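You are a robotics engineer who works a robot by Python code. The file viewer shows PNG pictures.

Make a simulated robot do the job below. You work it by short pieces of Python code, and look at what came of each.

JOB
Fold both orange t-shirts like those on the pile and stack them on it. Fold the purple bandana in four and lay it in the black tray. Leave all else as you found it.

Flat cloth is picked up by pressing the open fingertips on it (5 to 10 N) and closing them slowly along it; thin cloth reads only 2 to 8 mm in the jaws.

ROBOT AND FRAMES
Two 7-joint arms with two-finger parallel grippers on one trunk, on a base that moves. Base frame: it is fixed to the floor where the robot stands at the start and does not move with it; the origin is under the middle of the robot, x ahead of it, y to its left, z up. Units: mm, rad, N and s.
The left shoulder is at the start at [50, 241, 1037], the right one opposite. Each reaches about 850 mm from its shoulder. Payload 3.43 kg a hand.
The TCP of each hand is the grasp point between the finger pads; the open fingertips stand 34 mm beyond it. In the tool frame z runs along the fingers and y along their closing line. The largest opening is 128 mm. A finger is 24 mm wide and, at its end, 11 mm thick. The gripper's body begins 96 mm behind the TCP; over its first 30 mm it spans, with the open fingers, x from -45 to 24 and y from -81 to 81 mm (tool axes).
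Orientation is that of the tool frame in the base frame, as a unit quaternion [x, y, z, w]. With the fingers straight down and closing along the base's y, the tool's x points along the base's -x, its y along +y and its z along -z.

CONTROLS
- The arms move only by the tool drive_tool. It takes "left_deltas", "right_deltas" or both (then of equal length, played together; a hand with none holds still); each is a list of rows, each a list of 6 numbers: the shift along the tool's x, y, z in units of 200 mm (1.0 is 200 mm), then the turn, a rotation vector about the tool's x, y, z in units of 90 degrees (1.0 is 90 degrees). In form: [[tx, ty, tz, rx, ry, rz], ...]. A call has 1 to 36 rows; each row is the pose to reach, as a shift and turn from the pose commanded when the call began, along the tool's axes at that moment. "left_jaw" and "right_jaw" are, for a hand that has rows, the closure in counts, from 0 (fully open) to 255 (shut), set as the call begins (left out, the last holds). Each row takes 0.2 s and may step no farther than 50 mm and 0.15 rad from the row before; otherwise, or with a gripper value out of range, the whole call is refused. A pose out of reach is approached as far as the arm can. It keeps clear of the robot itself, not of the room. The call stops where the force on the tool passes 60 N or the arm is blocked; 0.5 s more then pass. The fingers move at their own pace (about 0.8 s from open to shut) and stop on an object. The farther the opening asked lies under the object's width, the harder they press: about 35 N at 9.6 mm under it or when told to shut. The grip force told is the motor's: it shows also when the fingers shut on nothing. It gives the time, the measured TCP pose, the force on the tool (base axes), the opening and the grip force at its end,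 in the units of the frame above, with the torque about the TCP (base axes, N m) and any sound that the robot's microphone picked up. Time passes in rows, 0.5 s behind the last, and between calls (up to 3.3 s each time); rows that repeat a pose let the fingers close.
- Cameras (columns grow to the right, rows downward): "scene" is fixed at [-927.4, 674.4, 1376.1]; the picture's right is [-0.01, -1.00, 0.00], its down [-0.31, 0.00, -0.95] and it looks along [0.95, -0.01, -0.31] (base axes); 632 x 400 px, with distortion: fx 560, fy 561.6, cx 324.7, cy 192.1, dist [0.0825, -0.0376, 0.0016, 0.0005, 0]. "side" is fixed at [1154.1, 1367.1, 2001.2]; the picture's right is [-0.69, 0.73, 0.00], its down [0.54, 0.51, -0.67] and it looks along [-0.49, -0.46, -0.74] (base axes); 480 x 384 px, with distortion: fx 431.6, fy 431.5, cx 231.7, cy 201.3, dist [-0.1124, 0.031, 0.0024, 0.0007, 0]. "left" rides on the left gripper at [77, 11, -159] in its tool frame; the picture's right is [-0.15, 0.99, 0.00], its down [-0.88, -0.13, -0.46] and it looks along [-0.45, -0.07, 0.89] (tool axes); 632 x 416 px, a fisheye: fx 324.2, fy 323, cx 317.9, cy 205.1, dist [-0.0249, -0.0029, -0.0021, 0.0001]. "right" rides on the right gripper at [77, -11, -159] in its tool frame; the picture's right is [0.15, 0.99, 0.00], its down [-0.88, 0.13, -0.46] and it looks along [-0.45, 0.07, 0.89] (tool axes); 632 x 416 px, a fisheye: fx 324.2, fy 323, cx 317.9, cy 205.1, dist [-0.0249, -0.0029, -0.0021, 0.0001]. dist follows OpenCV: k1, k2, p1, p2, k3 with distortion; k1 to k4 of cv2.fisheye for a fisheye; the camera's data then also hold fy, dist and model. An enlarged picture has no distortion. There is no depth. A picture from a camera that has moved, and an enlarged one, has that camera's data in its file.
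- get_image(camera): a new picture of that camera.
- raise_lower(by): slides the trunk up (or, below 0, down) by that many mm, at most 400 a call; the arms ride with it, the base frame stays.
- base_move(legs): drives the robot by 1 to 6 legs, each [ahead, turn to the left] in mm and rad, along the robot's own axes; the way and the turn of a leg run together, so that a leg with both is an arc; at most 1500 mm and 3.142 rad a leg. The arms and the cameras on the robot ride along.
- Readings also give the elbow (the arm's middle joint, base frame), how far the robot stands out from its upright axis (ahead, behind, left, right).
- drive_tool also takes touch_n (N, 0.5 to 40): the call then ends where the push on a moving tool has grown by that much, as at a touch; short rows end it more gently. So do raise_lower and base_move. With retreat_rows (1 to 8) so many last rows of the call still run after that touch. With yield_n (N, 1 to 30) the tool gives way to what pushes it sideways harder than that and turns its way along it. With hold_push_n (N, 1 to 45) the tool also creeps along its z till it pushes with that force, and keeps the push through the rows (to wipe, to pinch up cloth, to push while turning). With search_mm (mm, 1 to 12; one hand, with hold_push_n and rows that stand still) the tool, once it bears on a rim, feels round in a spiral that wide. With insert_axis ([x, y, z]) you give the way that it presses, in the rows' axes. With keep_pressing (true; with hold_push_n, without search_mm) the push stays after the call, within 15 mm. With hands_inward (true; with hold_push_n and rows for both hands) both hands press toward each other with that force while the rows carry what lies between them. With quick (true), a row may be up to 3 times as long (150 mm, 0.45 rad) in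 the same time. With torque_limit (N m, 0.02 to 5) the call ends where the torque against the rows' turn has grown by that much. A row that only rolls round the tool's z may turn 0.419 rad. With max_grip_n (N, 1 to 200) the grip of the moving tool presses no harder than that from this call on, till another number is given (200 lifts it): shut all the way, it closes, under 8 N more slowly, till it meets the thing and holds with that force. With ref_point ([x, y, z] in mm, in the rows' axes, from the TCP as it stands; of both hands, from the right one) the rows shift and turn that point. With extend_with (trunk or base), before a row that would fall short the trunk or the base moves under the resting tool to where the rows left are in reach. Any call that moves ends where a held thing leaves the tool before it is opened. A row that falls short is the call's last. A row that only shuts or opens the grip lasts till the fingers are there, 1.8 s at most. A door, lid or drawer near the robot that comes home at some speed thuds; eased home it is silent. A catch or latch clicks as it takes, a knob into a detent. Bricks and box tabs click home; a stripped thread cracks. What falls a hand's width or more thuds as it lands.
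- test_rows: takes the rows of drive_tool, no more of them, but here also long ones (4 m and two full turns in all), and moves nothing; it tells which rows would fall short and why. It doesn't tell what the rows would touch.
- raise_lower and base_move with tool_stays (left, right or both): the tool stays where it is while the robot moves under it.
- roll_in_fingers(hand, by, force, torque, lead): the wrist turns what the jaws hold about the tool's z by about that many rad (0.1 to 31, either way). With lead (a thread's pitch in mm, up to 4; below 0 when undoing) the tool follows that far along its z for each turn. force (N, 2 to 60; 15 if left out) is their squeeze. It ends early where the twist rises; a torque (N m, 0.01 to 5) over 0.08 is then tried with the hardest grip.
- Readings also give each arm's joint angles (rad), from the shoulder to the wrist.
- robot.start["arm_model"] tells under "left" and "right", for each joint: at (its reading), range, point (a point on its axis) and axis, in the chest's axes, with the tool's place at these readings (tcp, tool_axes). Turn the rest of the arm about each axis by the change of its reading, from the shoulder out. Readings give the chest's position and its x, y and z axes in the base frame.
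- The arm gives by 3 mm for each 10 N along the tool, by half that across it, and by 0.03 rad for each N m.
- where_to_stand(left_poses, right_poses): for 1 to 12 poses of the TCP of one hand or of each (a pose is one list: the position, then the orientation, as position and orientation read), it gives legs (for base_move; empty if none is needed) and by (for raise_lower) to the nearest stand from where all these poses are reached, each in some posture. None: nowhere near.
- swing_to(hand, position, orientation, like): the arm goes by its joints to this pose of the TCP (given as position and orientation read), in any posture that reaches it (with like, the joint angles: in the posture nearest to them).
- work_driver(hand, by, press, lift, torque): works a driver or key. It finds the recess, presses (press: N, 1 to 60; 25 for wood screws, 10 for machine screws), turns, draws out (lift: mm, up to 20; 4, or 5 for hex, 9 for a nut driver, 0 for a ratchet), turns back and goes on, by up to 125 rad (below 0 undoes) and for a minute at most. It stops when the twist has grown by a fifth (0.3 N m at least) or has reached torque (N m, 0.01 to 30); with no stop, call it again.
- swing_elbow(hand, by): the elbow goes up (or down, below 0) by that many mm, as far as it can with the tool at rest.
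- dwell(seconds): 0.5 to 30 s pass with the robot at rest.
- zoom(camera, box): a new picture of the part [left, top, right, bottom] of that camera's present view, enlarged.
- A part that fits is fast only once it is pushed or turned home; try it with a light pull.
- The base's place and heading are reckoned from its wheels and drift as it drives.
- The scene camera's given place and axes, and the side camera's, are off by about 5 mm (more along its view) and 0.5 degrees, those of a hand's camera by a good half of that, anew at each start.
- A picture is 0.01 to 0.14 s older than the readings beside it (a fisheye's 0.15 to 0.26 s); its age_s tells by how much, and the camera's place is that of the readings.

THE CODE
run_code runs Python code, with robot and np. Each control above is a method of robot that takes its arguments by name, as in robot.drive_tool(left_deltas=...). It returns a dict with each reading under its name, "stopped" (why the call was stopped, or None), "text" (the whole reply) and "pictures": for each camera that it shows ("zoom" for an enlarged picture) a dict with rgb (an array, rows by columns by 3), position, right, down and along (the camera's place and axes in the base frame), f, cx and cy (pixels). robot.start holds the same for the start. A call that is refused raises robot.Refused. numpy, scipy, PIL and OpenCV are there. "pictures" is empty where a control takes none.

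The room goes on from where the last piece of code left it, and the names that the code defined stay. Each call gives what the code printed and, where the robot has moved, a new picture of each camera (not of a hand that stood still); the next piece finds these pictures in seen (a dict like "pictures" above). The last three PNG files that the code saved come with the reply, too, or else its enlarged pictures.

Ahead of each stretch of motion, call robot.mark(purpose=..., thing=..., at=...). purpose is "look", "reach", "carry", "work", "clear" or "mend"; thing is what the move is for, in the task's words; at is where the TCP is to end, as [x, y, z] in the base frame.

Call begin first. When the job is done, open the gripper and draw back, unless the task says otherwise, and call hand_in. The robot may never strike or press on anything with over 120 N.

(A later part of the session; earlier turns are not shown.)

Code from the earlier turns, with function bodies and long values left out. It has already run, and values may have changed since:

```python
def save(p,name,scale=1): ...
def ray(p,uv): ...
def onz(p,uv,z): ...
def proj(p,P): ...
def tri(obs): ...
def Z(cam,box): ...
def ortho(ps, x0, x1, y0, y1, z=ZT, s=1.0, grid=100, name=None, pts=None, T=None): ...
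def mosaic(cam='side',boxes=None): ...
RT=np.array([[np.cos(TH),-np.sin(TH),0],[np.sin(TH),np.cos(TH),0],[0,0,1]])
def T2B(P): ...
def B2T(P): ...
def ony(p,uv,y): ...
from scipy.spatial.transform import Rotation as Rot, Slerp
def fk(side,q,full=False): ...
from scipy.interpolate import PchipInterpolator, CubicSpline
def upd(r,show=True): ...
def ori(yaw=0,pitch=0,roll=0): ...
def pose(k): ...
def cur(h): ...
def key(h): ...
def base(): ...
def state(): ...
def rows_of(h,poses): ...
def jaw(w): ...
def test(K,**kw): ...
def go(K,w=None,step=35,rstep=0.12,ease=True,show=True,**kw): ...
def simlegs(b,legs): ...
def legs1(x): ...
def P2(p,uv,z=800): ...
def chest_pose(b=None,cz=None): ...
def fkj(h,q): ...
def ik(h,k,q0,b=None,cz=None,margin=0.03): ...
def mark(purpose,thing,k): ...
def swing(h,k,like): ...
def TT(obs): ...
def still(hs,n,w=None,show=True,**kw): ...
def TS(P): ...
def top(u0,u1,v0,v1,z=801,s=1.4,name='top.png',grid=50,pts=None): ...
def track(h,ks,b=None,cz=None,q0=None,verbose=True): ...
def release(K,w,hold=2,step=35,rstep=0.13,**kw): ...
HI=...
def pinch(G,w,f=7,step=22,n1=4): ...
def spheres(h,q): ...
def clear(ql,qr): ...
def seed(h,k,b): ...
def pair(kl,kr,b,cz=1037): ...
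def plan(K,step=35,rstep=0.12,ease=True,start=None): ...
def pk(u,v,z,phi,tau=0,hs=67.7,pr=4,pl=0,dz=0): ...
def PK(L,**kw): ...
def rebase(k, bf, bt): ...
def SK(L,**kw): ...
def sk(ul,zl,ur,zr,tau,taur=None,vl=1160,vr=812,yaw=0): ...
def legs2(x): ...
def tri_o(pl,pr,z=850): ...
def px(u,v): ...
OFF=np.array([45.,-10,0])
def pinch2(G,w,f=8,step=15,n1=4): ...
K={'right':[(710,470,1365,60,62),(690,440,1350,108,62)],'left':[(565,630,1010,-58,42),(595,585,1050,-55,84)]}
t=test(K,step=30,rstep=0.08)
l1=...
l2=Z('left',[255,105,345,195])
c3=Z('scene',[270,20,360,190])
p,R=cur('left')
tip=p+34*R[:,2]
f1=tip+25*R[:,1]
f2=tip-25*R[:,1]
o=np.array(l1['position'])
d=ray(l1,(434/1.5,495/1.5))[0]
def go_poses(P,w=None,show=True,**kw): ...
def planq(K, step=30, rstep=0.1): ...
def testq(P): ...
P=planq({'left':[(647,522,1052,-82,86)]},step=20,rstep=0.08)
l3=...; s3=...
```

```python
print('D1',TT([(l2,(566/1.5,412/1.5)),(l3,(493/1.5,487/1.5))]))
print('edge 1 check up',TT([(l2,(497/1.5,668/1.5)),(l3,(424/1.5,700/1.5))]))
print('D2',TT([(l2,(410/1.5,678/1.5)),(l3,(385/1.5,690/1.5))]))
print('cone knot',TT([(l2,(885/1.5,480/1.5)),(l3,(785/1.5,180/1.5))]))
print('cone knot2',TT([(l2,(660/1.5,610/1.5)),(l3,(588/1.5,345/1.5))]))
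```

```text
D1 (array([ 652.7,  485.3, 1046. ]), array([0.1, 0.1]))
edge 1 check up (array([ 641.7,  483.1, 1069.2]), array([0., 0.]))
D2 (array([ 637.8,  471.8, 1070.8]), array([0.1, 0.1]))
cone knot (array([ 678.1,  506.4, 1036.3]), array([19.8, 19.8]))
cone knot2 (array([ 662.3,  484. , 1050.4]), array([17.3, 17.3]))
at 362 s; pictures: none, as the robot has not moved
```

```python
mark('reach','purple bandana',(647,465,1052,-84,86))
P=planq({'left':[(647,465,1052,-84,86)]},step=12,rstep=0.08)
if testq(P):
    r=go_poses(P,w=22)
    l4=Z('left',[250,90,380,220]);save(l4,'a.png',1.5)
    s3=Z('side',[200,150,270,206]);save(s3,'b.png',2)
```

```text
7 every row is in reach
t 363.6 stopped None base [204.9 334.7  19.3] chest z 1186.4
  left [ 647.3  464.6 1052.6  -86.2   86.2    2.2] F [-2.9, -0.3, 1.1] w 22.2 g 0.1 q [0.951, 0.613, -0.97, 1.445, 2.494, -1.169, -1.408]
  right [ 690.2  439.9 1349.8  107.7   62.     0.3] F [-0.5, -0.8, 1.2] w 1.8 g 34.5 q [1.85, 0.623, -0.993, 1.196, 2.311, -1.517, -0.611]
at 364 s; pictures: scene, left, side, a.png, b.png
```

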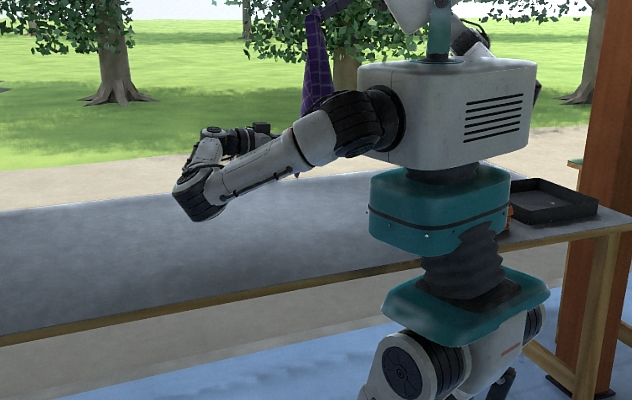

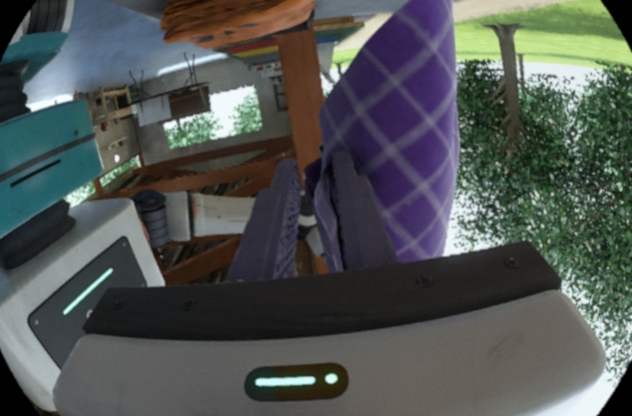

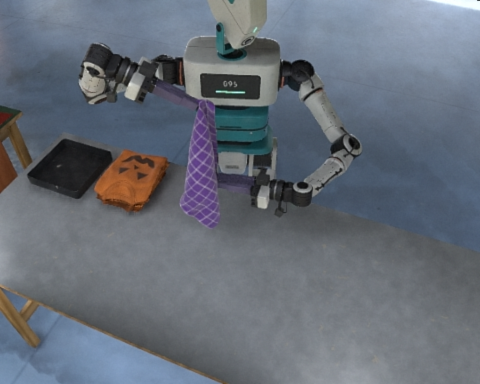

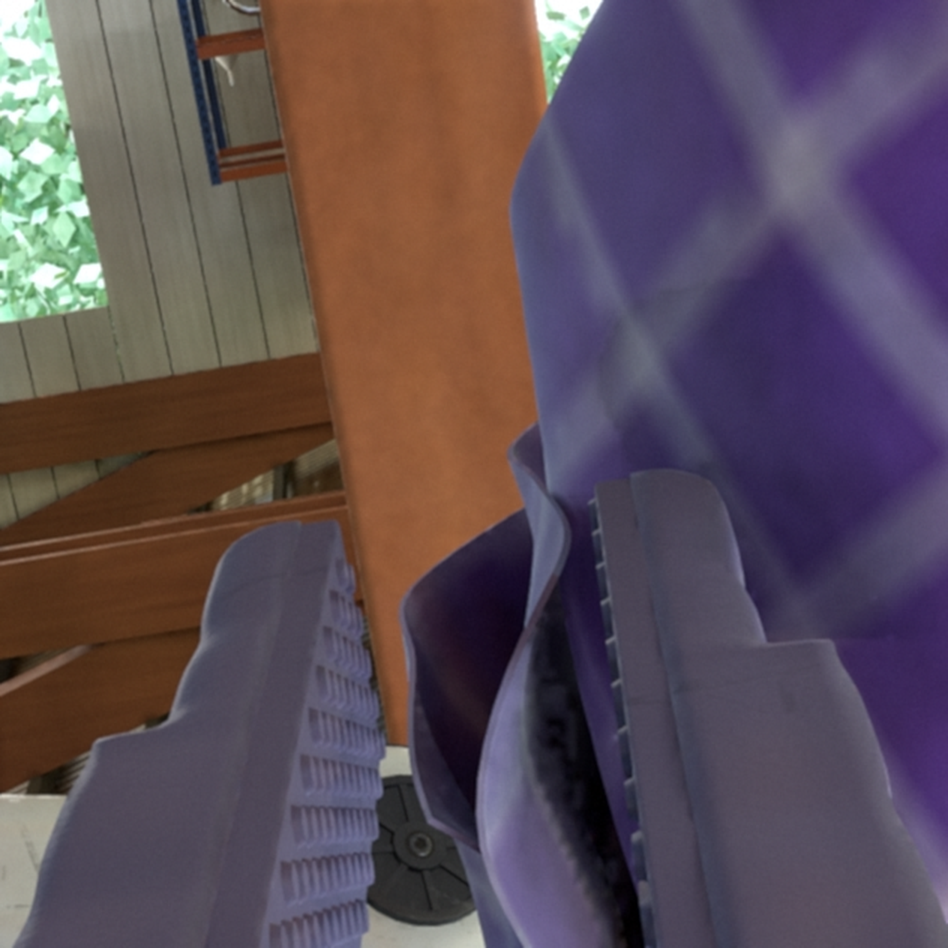

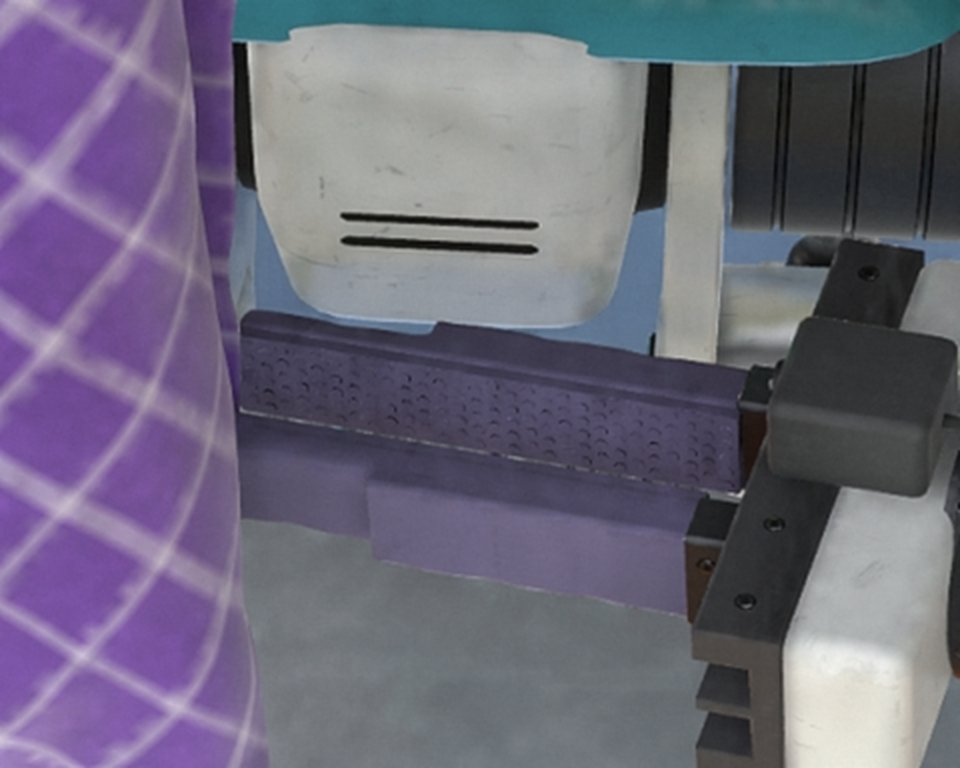

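```python
p,R=cur('left')
P=planq({'left':[((642,464,1052.5),R),((638.5,461,1052.5),R)]},step=4)
r=go_poses(P)
l4=Z('left',[250,90,380,220]);save(l4,'a.png',1.5)
s3=Z('side',[200,150,270,206]);save(s3,'b.png',2)
```

```text
t 365.2 stopped None base [204.9 334.7  19.3] chest z 1186.4
  left [ 639.   461.8 1051.8  -84.4   86.2    0.6] F [-4.2, 0.1, 1.1] w 22.2 g 0.0 q [0.932, 0.634, -0.965, 1.492, 2.489, -1.148, -1.4]
  right [ 690.2  439.7 1349.7  107.8   62.     0.4] F [-0.5, -0.8, 1.3] w 1.8 g 34.7 q [1.85, 0.623, -0.993, 1.196, 2.311, -1.517, -0.611]
at 365 s; pictures: scene, left, side, a.png, b.png
```

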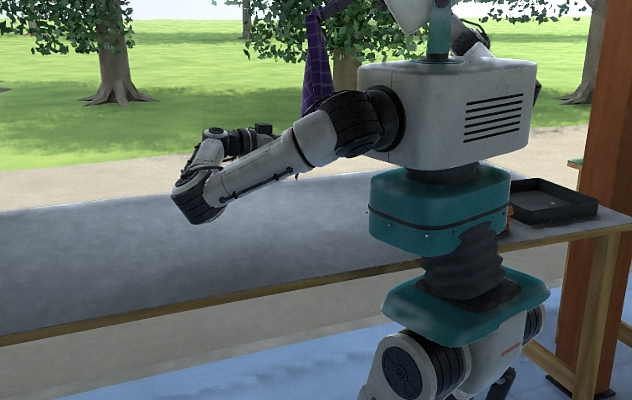

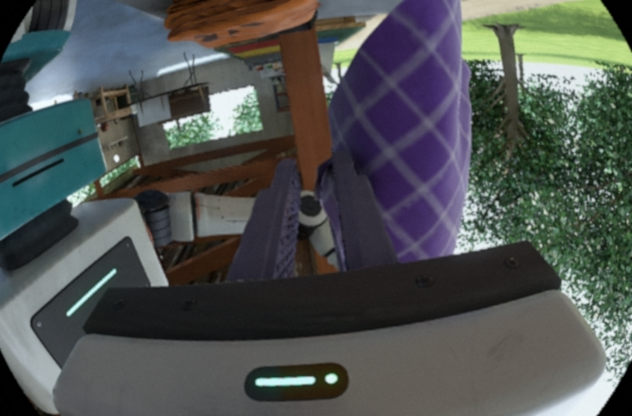

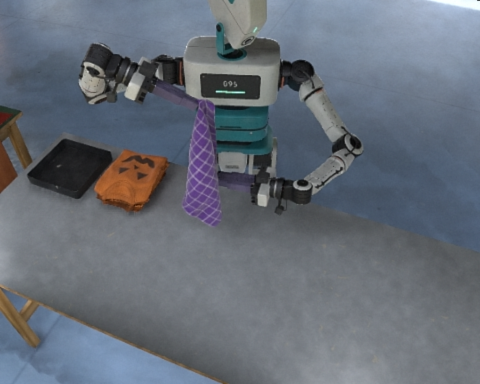

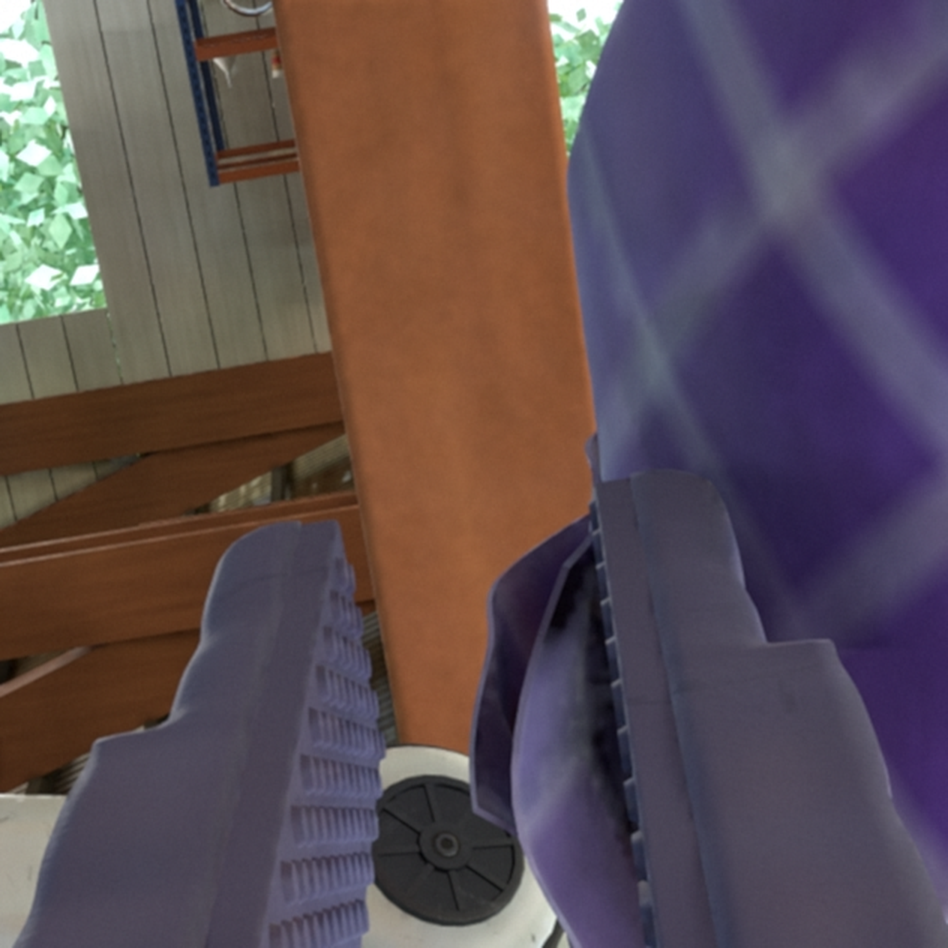

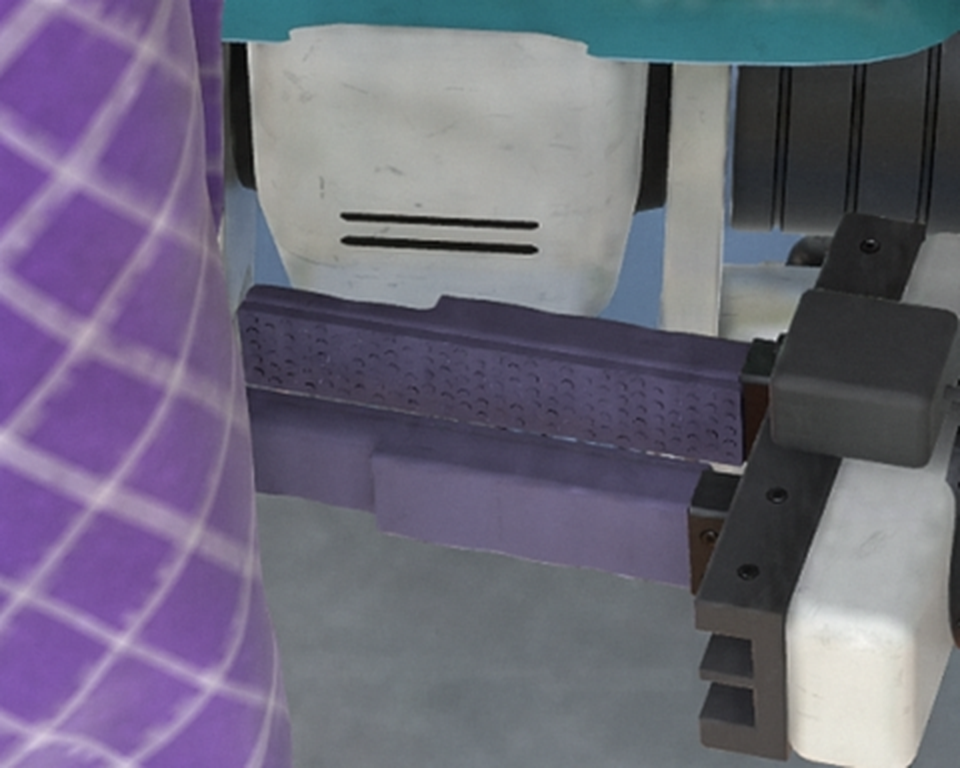

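```python
mark('mend','purple bandana',(635,495,1072,-86,86))
Rl=ori(-86,87)
P=planq({'left':[((637,485,1054),Rl),((635,497,1072),Rl)]},step=10)
r=go_poses(P,show=False);r=upd(robot.dwell(seconds=1.0))
l5=Z('left',[250,80,380,210]);save(l5,'a.png',1.5)
s3=Z('side',[200,145,270,201]);save(s3,'b.png',2)
```

```text
t 368.2 stopped None base [204.9 334.7  19.3] chest z 1187.6
  left [ 634.8  496.4 1072.1  -91.6   87.1    5.7] F [-3.3, -0.4, 0.6] w 22.2 g 0.0 q [0.932, 0.639, -0.869, 1.421, 2.492, -1.295, -1.381]
  right [ 690.3  439.9 1349.7  107.7   62.     0.3] F [-0.9, -1.0, 1.4] w 1.8 g 34.8 q [1.847, 0.625, -0.993, 1.199, 2.311, -1.515, -0.613]
at 368 s; pictures: scene, left, side, a.png, b.png
```

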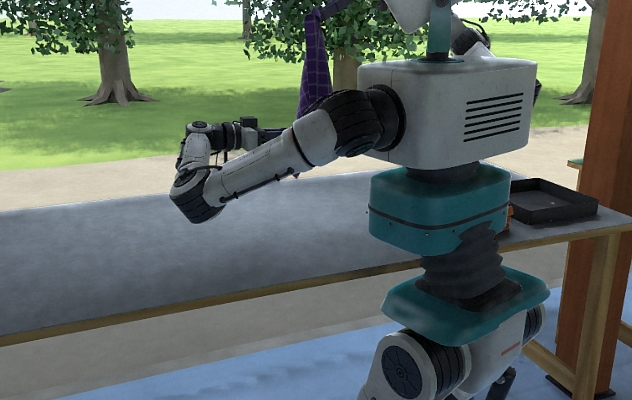

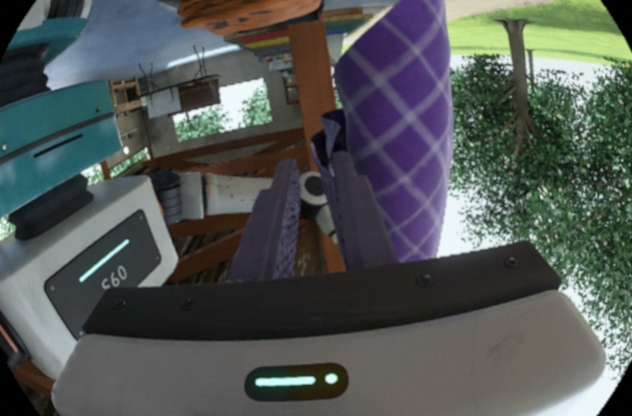

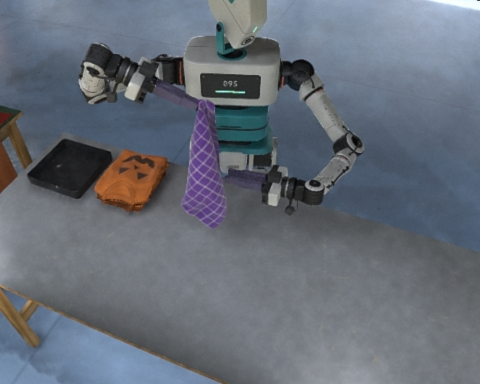

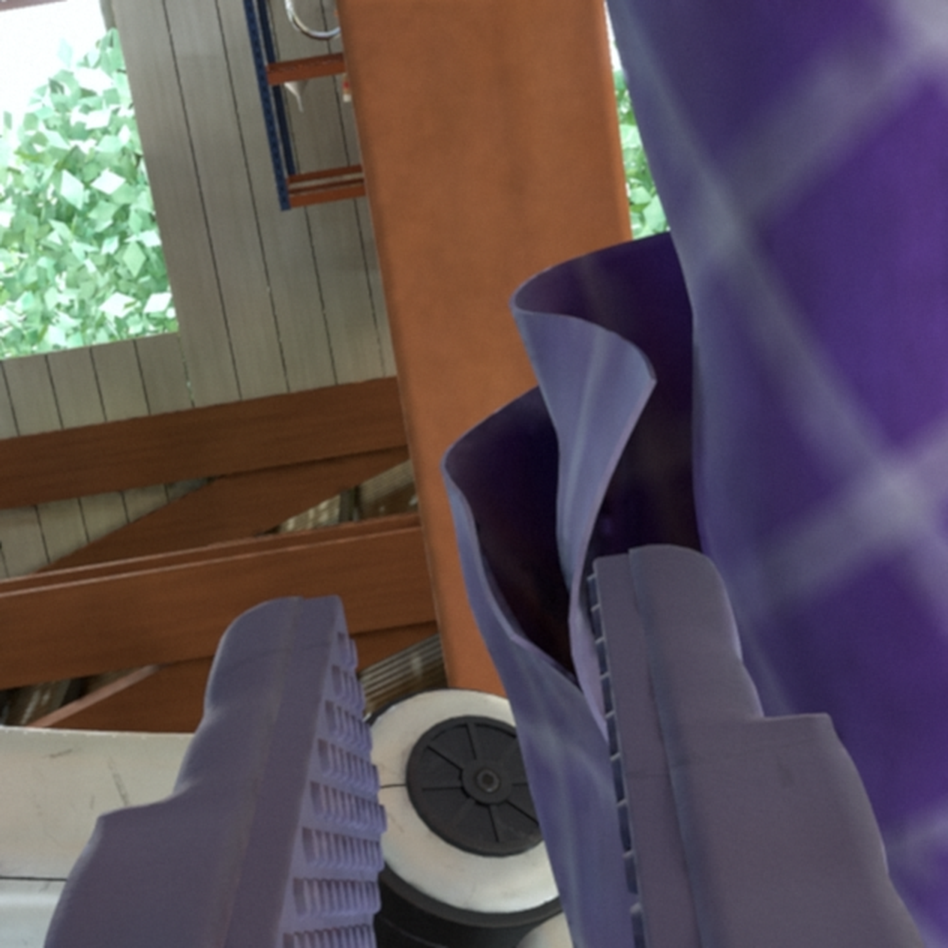

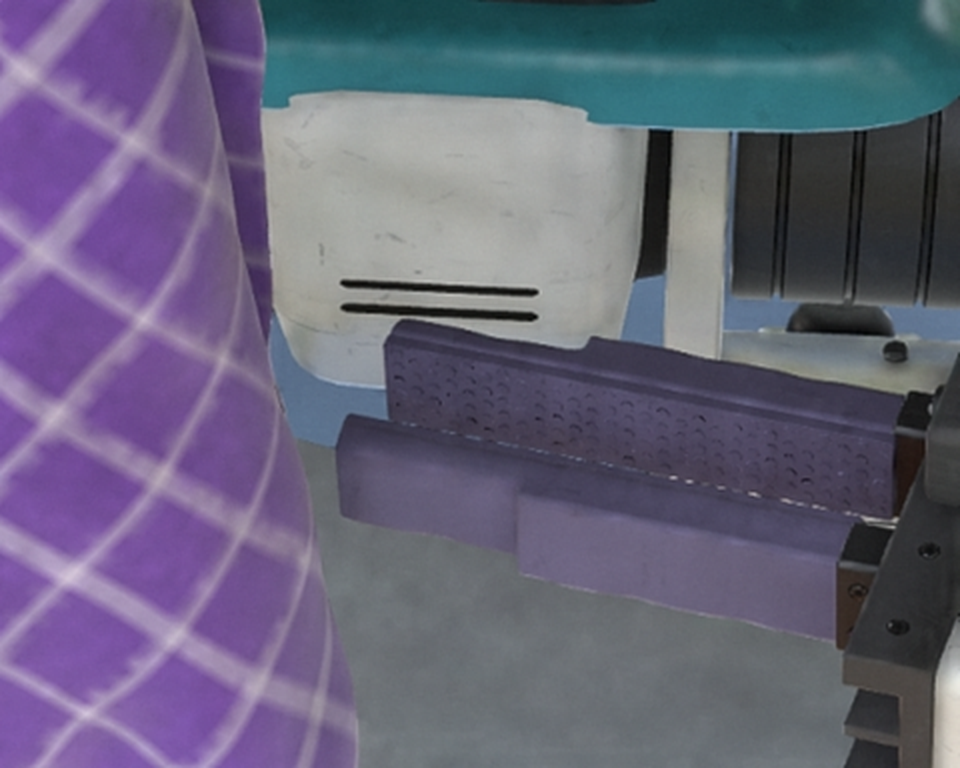

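```python
state()
a=Z('left',[230,60,400,230]);b=Z('side',[190,125,290,205]);c=HI('left')
save(a,'a.png');save(b,'b.png');save(c,'c.png',1.5)
```

```text
t 368.2 stopped None base [204.9 334.7  19.3] chest z 1187.6
  left [ 634.8  496.4 1072.1  -91.6   87.1    5.7] F [-3.3, -0.4, 0.6] w 22.2 g 0.0 q [0.932, 0.639, -0.869, 1.421, 2.492, -1.295, -1.381]
  right [ 690.3  439.9 1349.7  107.7   62.     0.3] F [-0.9, -1.0, 1.4] w 1.8 g 34.8 q [1.847, 0.625, -0.993, 1.199, 2.311, -1.515, -0.613]
at 368 s; pictures: a.png, b.png, c.png
```

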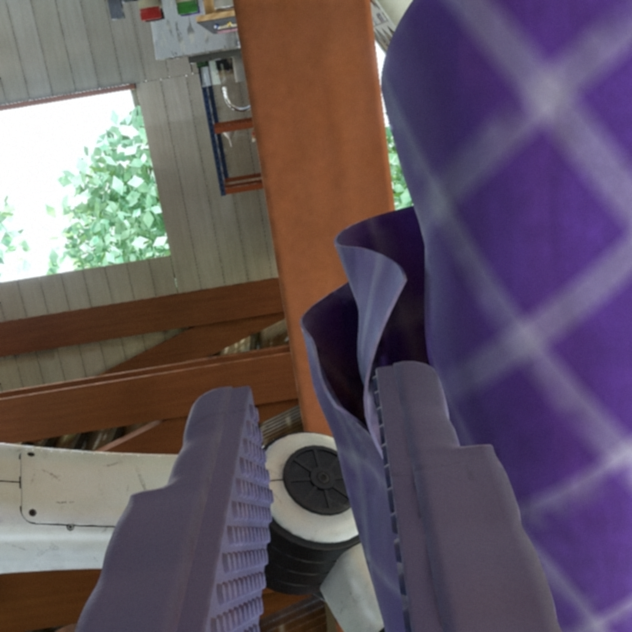

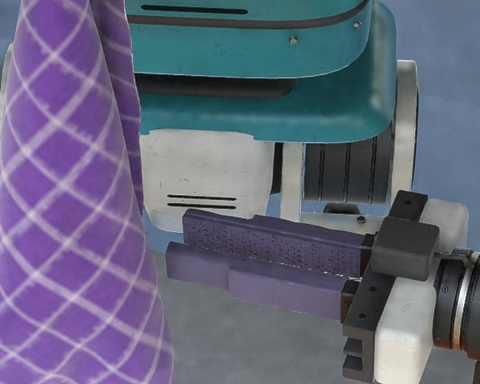

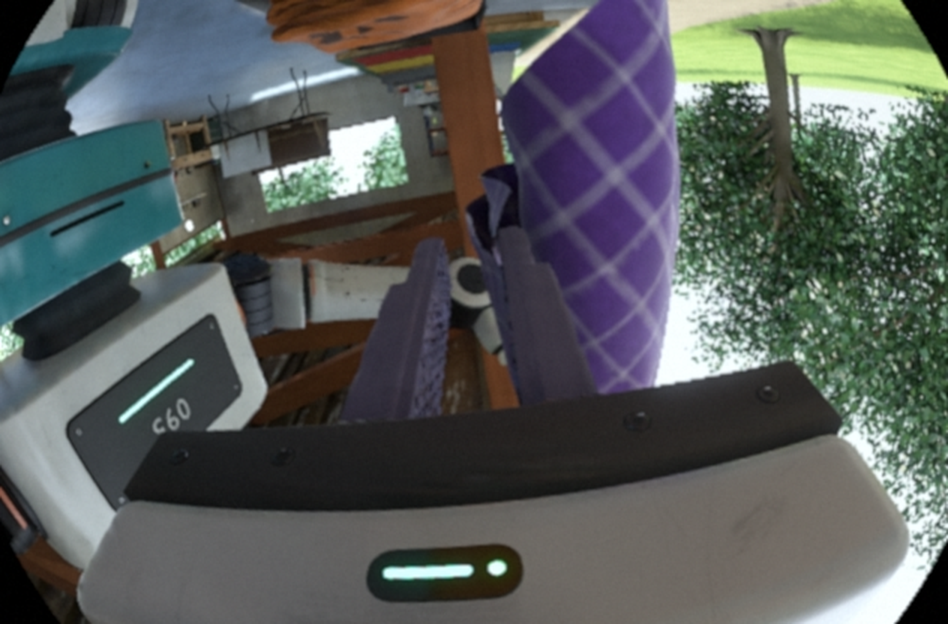

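```python
Rl=cur('left')[1]
tip=np.array([636.8,466,1069])
robot.mark(purpose='reach',thing='purple bandana',at=[float(x) for x in T2B(tip)-34*Rl[:,2]])
P=planq({'left':[((636.8,486,1069.5),Rl),(tip,Rl)]},step=8)
if testq(P): go_poses(P)
a=Z('left',[230,60,400,230]);b=Z('side',[200,145,270,201])
save(a,'a.png');save(b,'b.png',1.5)
```

```text
5 every row is in reach
t 369.5 stopped None base [204.9 334.7  19.3] chest z 1187.6
  left [ 636.4  466.5 1069.2  -91.8   87.     6. ] F [-2.6, -1.1, 0.9] w 22.2 g 0.0 q [0.918, 0.599, -0.881, 1.466, 2.454, -1.225, -1.356]
  right [ 690.2  439.9 1349.8  107.7   62.1    0.5] F [-0.8, -1.0, 1.4] w 1.8 g 35.3 q [1.847, 0.625, -0.993, 1.199, 2.311, -1.515, -0.613]
at 370 s; pictures: scene, left, side, a.png, b.png
```

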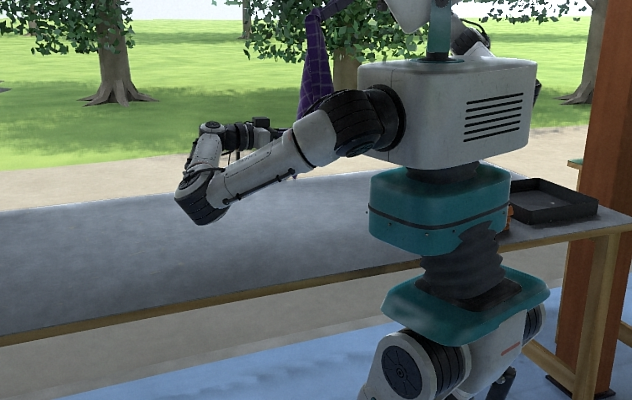

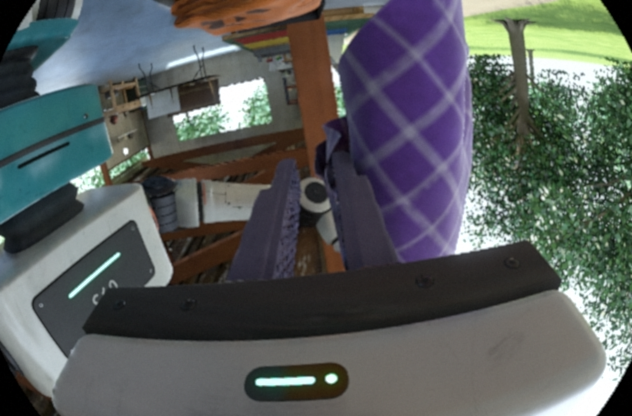

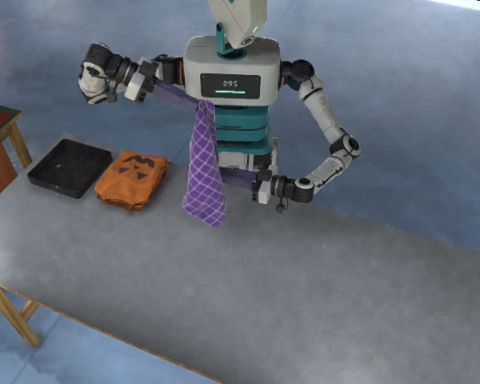

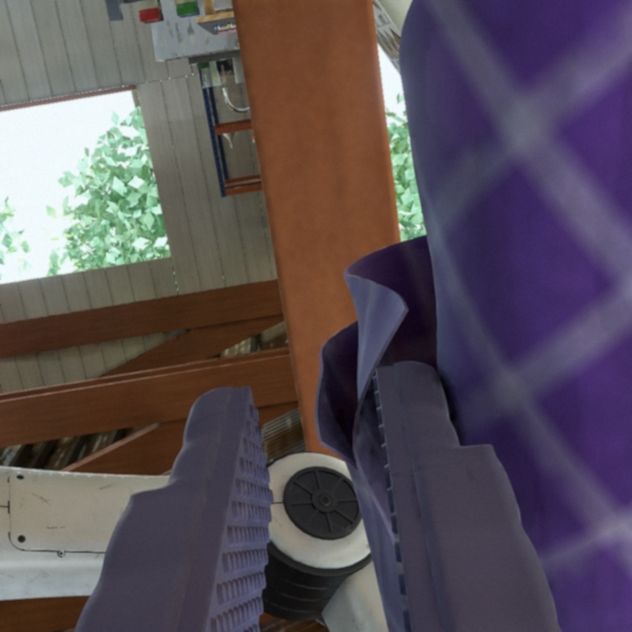

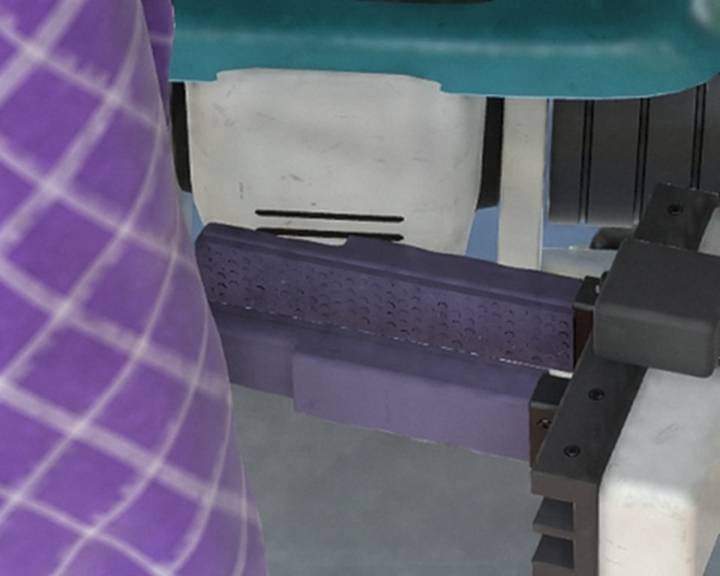

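```python
a1=a
a=Z('left',[290,105,380,215]);c=HI('right');d=Z('scene',[250,60,370,200])
save(a,'a.png');save(c,'c.png',1.5);save(d,'d.png')
```

```text
at 370 s; pictures: a.png, c.png, d.png
```

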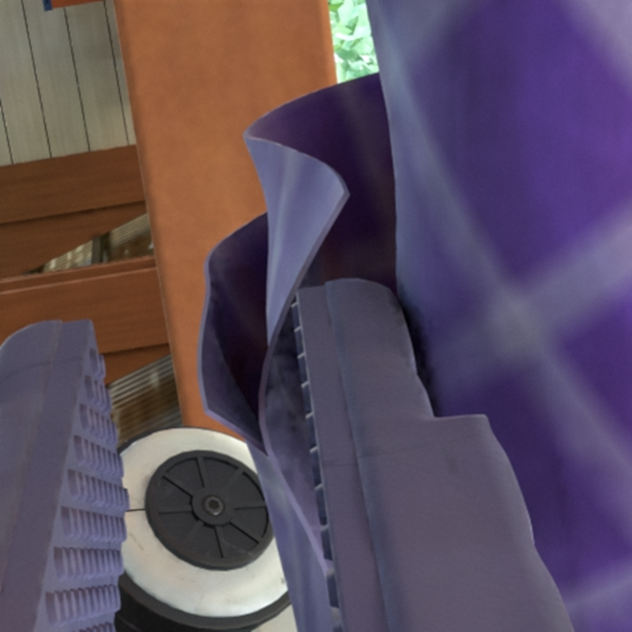

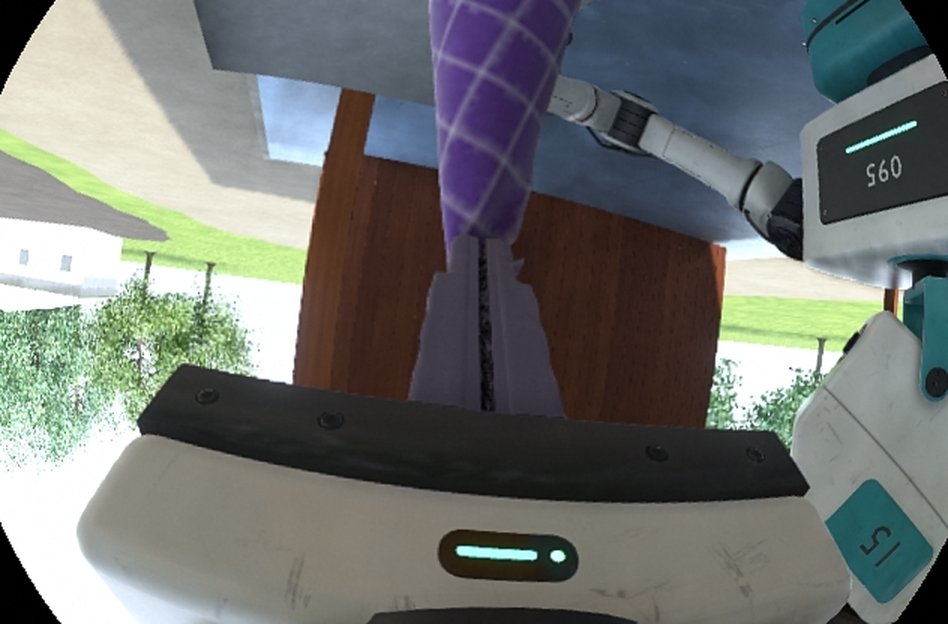

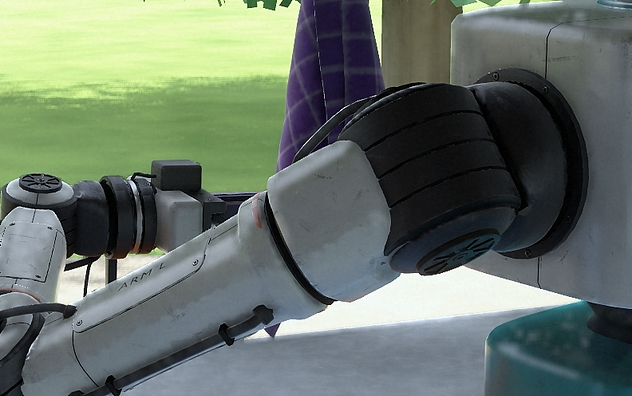

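```python
tip=np.array([640,466,1073.5])
robot.mark(purpose='reach',thing='purple bandana',at=[float(x) for x in T2B(tip)-34*Rl[:,2]])
P=planq({'left':[(tip,Rl)]},step=3)
if testq(P): go_poses(P)
a=Z('left',[290,105,380,215]);b=Z('side',[200,135,270,191])
save(a,'a.png');save(b,'b.png',1.5)
```

```text
2 every row is in reach
t 370.4 stopped None base [204.9 334.7  19.3] chest z 1187.6
  left [ 640.4  466.2 1072.8  -91.6   87.1    5.7] F [-3.0, 0.1, 0.5] w 22.2 g 0.0 q [0.93, 0.588, -0.881, 1.452, 2.454, -1.23, -1.349]
  right [ 690.3  439.8 1349.8  107.7   62.1    0.5] F [-0.8, -1.0, 1.3] w 1.8 g 34.8 q [1.847, 0.625, -0.993, 1.199, 2.311, -1.515, -0.613]
at 371 s; pictures: scene, left, side, a.png, b.png
```

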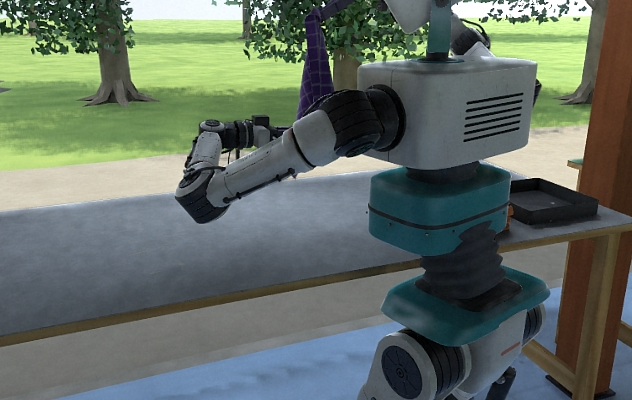

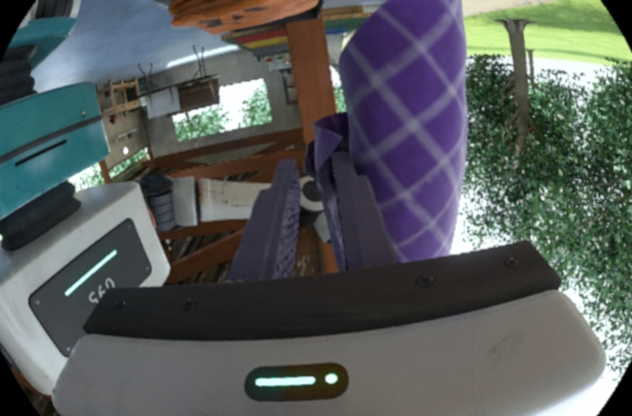

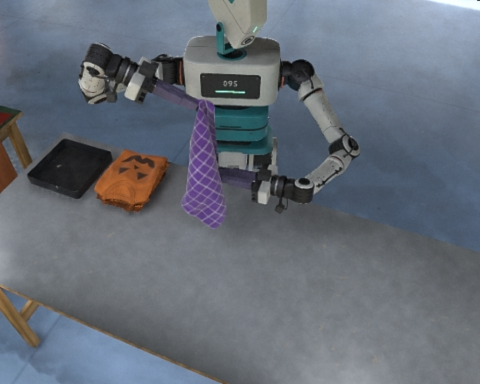

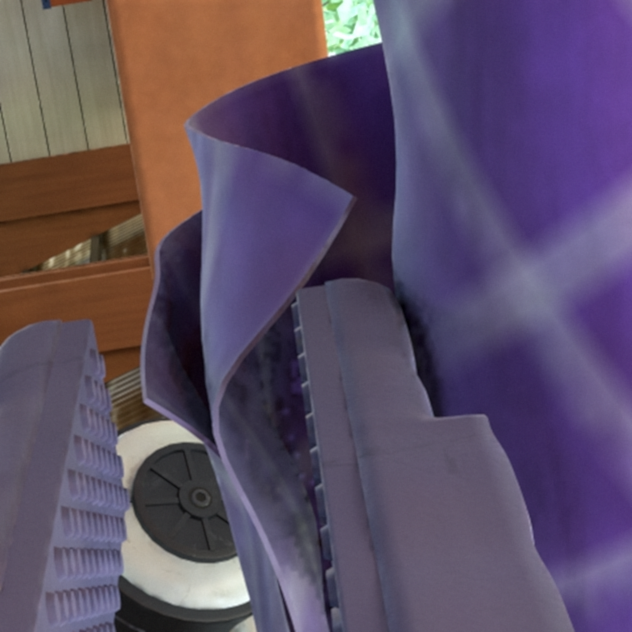

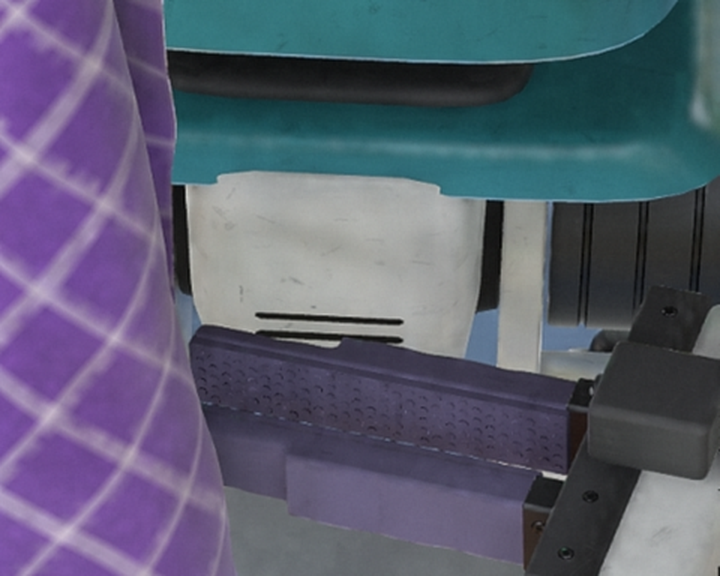

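```python
p,Rl=cur('left')
piv=B2T(p+34*Rl[:,2]+12*Rl[:,0]);print(piv)
ks=[]
for ang in (14,28,42):
    Rn=Rl@Rot.from_euler('y',np.radians(ang)).as_matrix()
    t_=B2T(T2B(piv+np.array([0,0,ang/42*1.0]))-12*Rn[:,0]);ks.append((t_,Rn));print(t_.round(1),(RT.T@Rn[:,2]).round(2))
P=planq({'left':ks},step=10,rstep=0.08)
if testq(P) and (RT.T@Rn[:,2])[2]<-0.5:
    robot.mark(purpose='reach',thing='purple bandana',at=[float(x) for x in P['left'][-1][0]])
    go_poses(P)
a=Z('left',[270,95,390,225]);b=Z('side',[200,135,270,191])
save(a,'a.png');save(b,'b.png',1.5)
```

```text
[ 640.39150579  466.85364575 1060.81278242]
[ 640.6  463.4 1072.6] [ 0.07 -0.95 -0.29]
[ 640.8  460.7 1071.8] [ 0.07 -0.86 -0.51]
[ 641.   458.4 1070.3] [ 0.06 -0.71 -0.71]
11 every row is in reach
t 373.1 stopped None base [204.9 334.7  19.3] chest z 1187.0
  left [ 640.5  458.1 1070.7  -85.8   45.2   -0.1] F [-2.0, 1.0, 0.3] w 22.2 g 0.0 q [1.466, 0.538, -1.185, 1.552, 2.051, -1.358, -0.819]
  right [ 690.3  439.5 1349.8  107.7   62.1    0.5] F [-0.5, -1.3, 0.7] w 1.8 g 35.4 q [1.848, 0.623, -0.993, 1.197, 2.311, -1.515, -0.611]
at 373 s; pictures: scene, left, side, a.png, b.png
```

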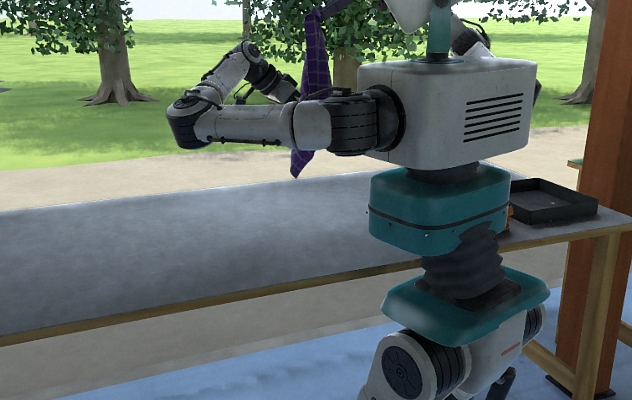

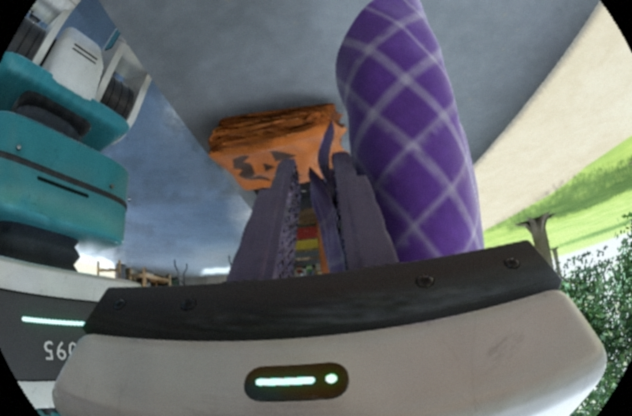

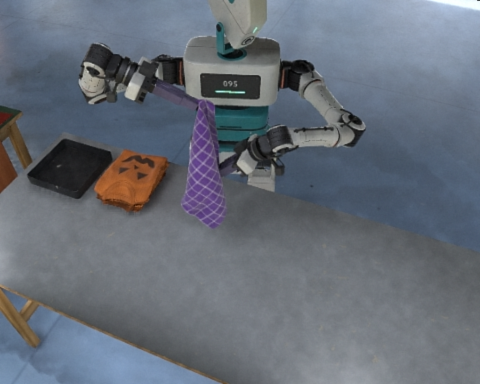

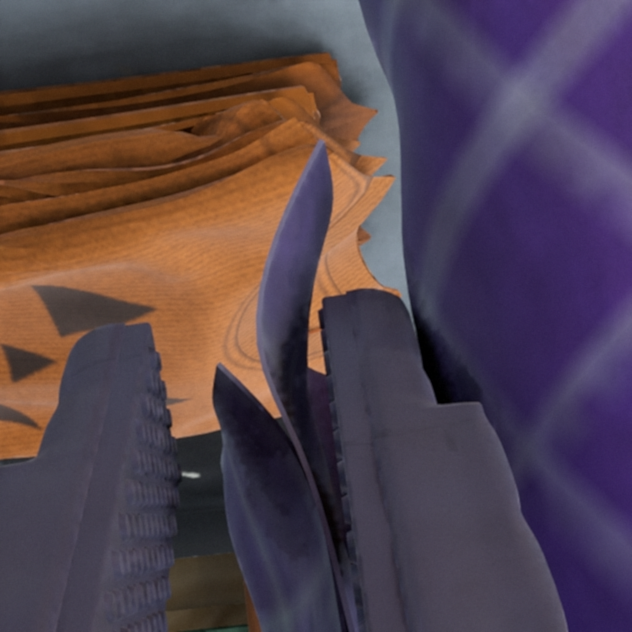

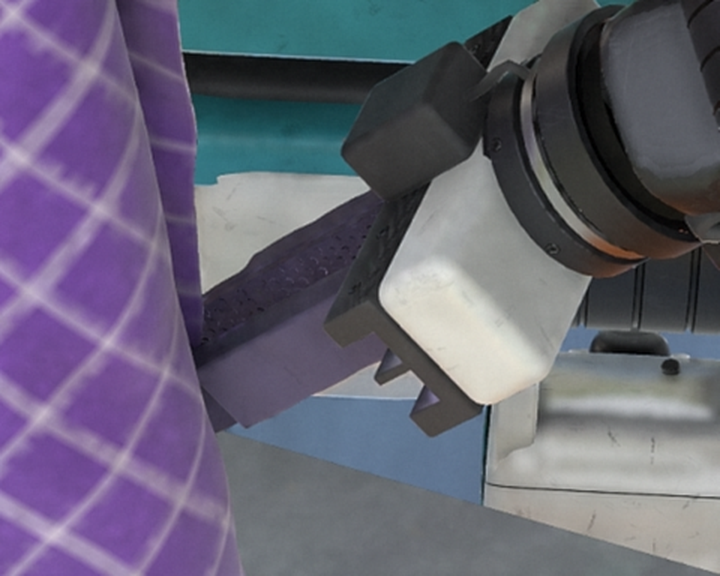

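```python
a0=dict(a1);a0['position']=np.array(a1['position'])+T2B([634.8,496.4,1072.1])-T2B([636.4,466.5,1069.2])
print('D1',TT([(a0,(405,275)),(a,(322,141))]))
for uv in [(325,385),(318,372),(340,408),(302,322)]: print('D2',uv,TT([(a0,uv),(a,(220,364))]))
def onu(p,uv,u):
    o=np.array(p['position']);d=ray(p,uv)
    if isinstance(d,tuple): d=d[1]
    d=np.asarray(d).reshape(-1);ot=B2T(o);dt=RT.T@d
    return (ot+dt*(u-ot[0])/dt[0]).round(1)
def onv(p,uv,v):
    o=np.array(p['position']);d=ray(p,uv)
    if isinstance(d,tuple): d=d[1]
    d=np.asarray(d).reshape(-1);ot=B2T(o);dt=RT.T@d
    return (ot+dt*(v-ot[1])/dt[1]).round(1)
for v in (480,470,460,450): print(v,onv(a,(322,141),v),onv(a,(220,364),v))
e=Z('left',[295,140,355,230]);save(e,'a.png')
```

```text
D1 (array([ 654.3,  482.1, 1045.2]), array([1.2, 1.2]))
D2 (325, 385) (array([ 637. ,  467.2, 1068.2]), array([0.3, 0.3]))
D2 (318, 372) (array([ 636.5,  462.9, 1066.3]), array([0.2, 0.2]))
D2 (340, 408) (array([ 638.1,  474.6, 1071.6]), array([1.3, 1.3]))
D2 (302, 322) (array([ 635.6,  446.2, 1058.6]), array([0.9, 0.9]))
480 [ 653.2  480.  1043.9] [ 636.9  480.  1074.1]
470 [ 654.1  470.  1037.5] [ 636.8  470.  1069.5]
460 [ 654.9  460.  1031.2] [ 636.6  460.  1064.9]
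450 [ 655.7  450.  1024.8] [ 636.5  450.  1060.3]
at 373 s; pictures: a.png
```

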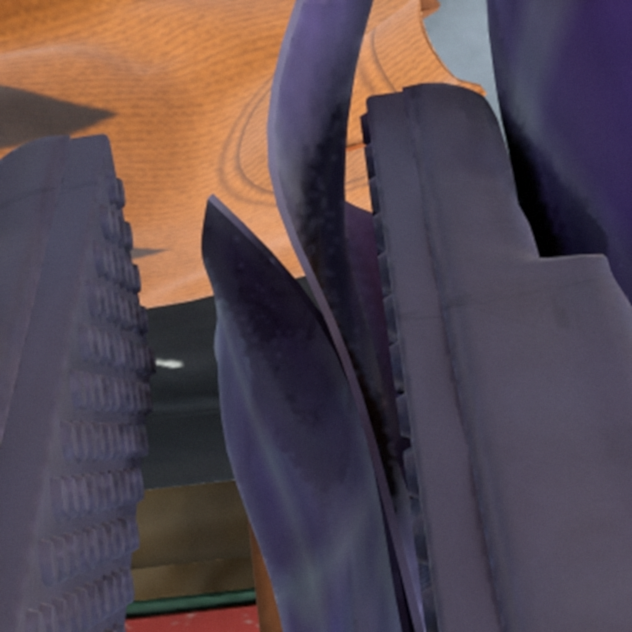

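```python
R45=cur('left')[1]
Rm=Rl@Rot.from_euler('y',np.radians(20)).as_matrix()
P=planq({'left':[((640,461,1062),Rm),((639,464.5,1052.5),Rl)]},step=10,rstep=0.08)
if testq(P):
    robot.mark(purpose='reach',thing='purple bandana',at=[float(x) for x in P['left'][-1][0]])
    go_poses(P)
a=Z('left',[270,95,390,225]);b=Z('side',[200,145,270,201])
save(a,'a.png');save(b,'b.png',1.5)
```

```text
11 every row is in reach
t 375.9 stopped None base [204.9 334.7  19.3] chest z 1187.4
  left [ 639.6  464.7 1052.2  -96.2   87.    10.4] F [-3.5, 0.0, 0.7] w 22.2 g 0.0 q [0.904, 0.585, -0.897, 1.435, 2.454, -1.23, -1.401]
  right [ 690.2  439.7 1349.8  107.7   62.1    0.5] F [-0.6, -1.2, 0.8] w 1.8 g 34.8 q [1.847, 0.625, -0.993, 1.199, 2.311, -1.515, -0.613]
at 376 s; pictures: scene, left, side, a.png, b.png
```

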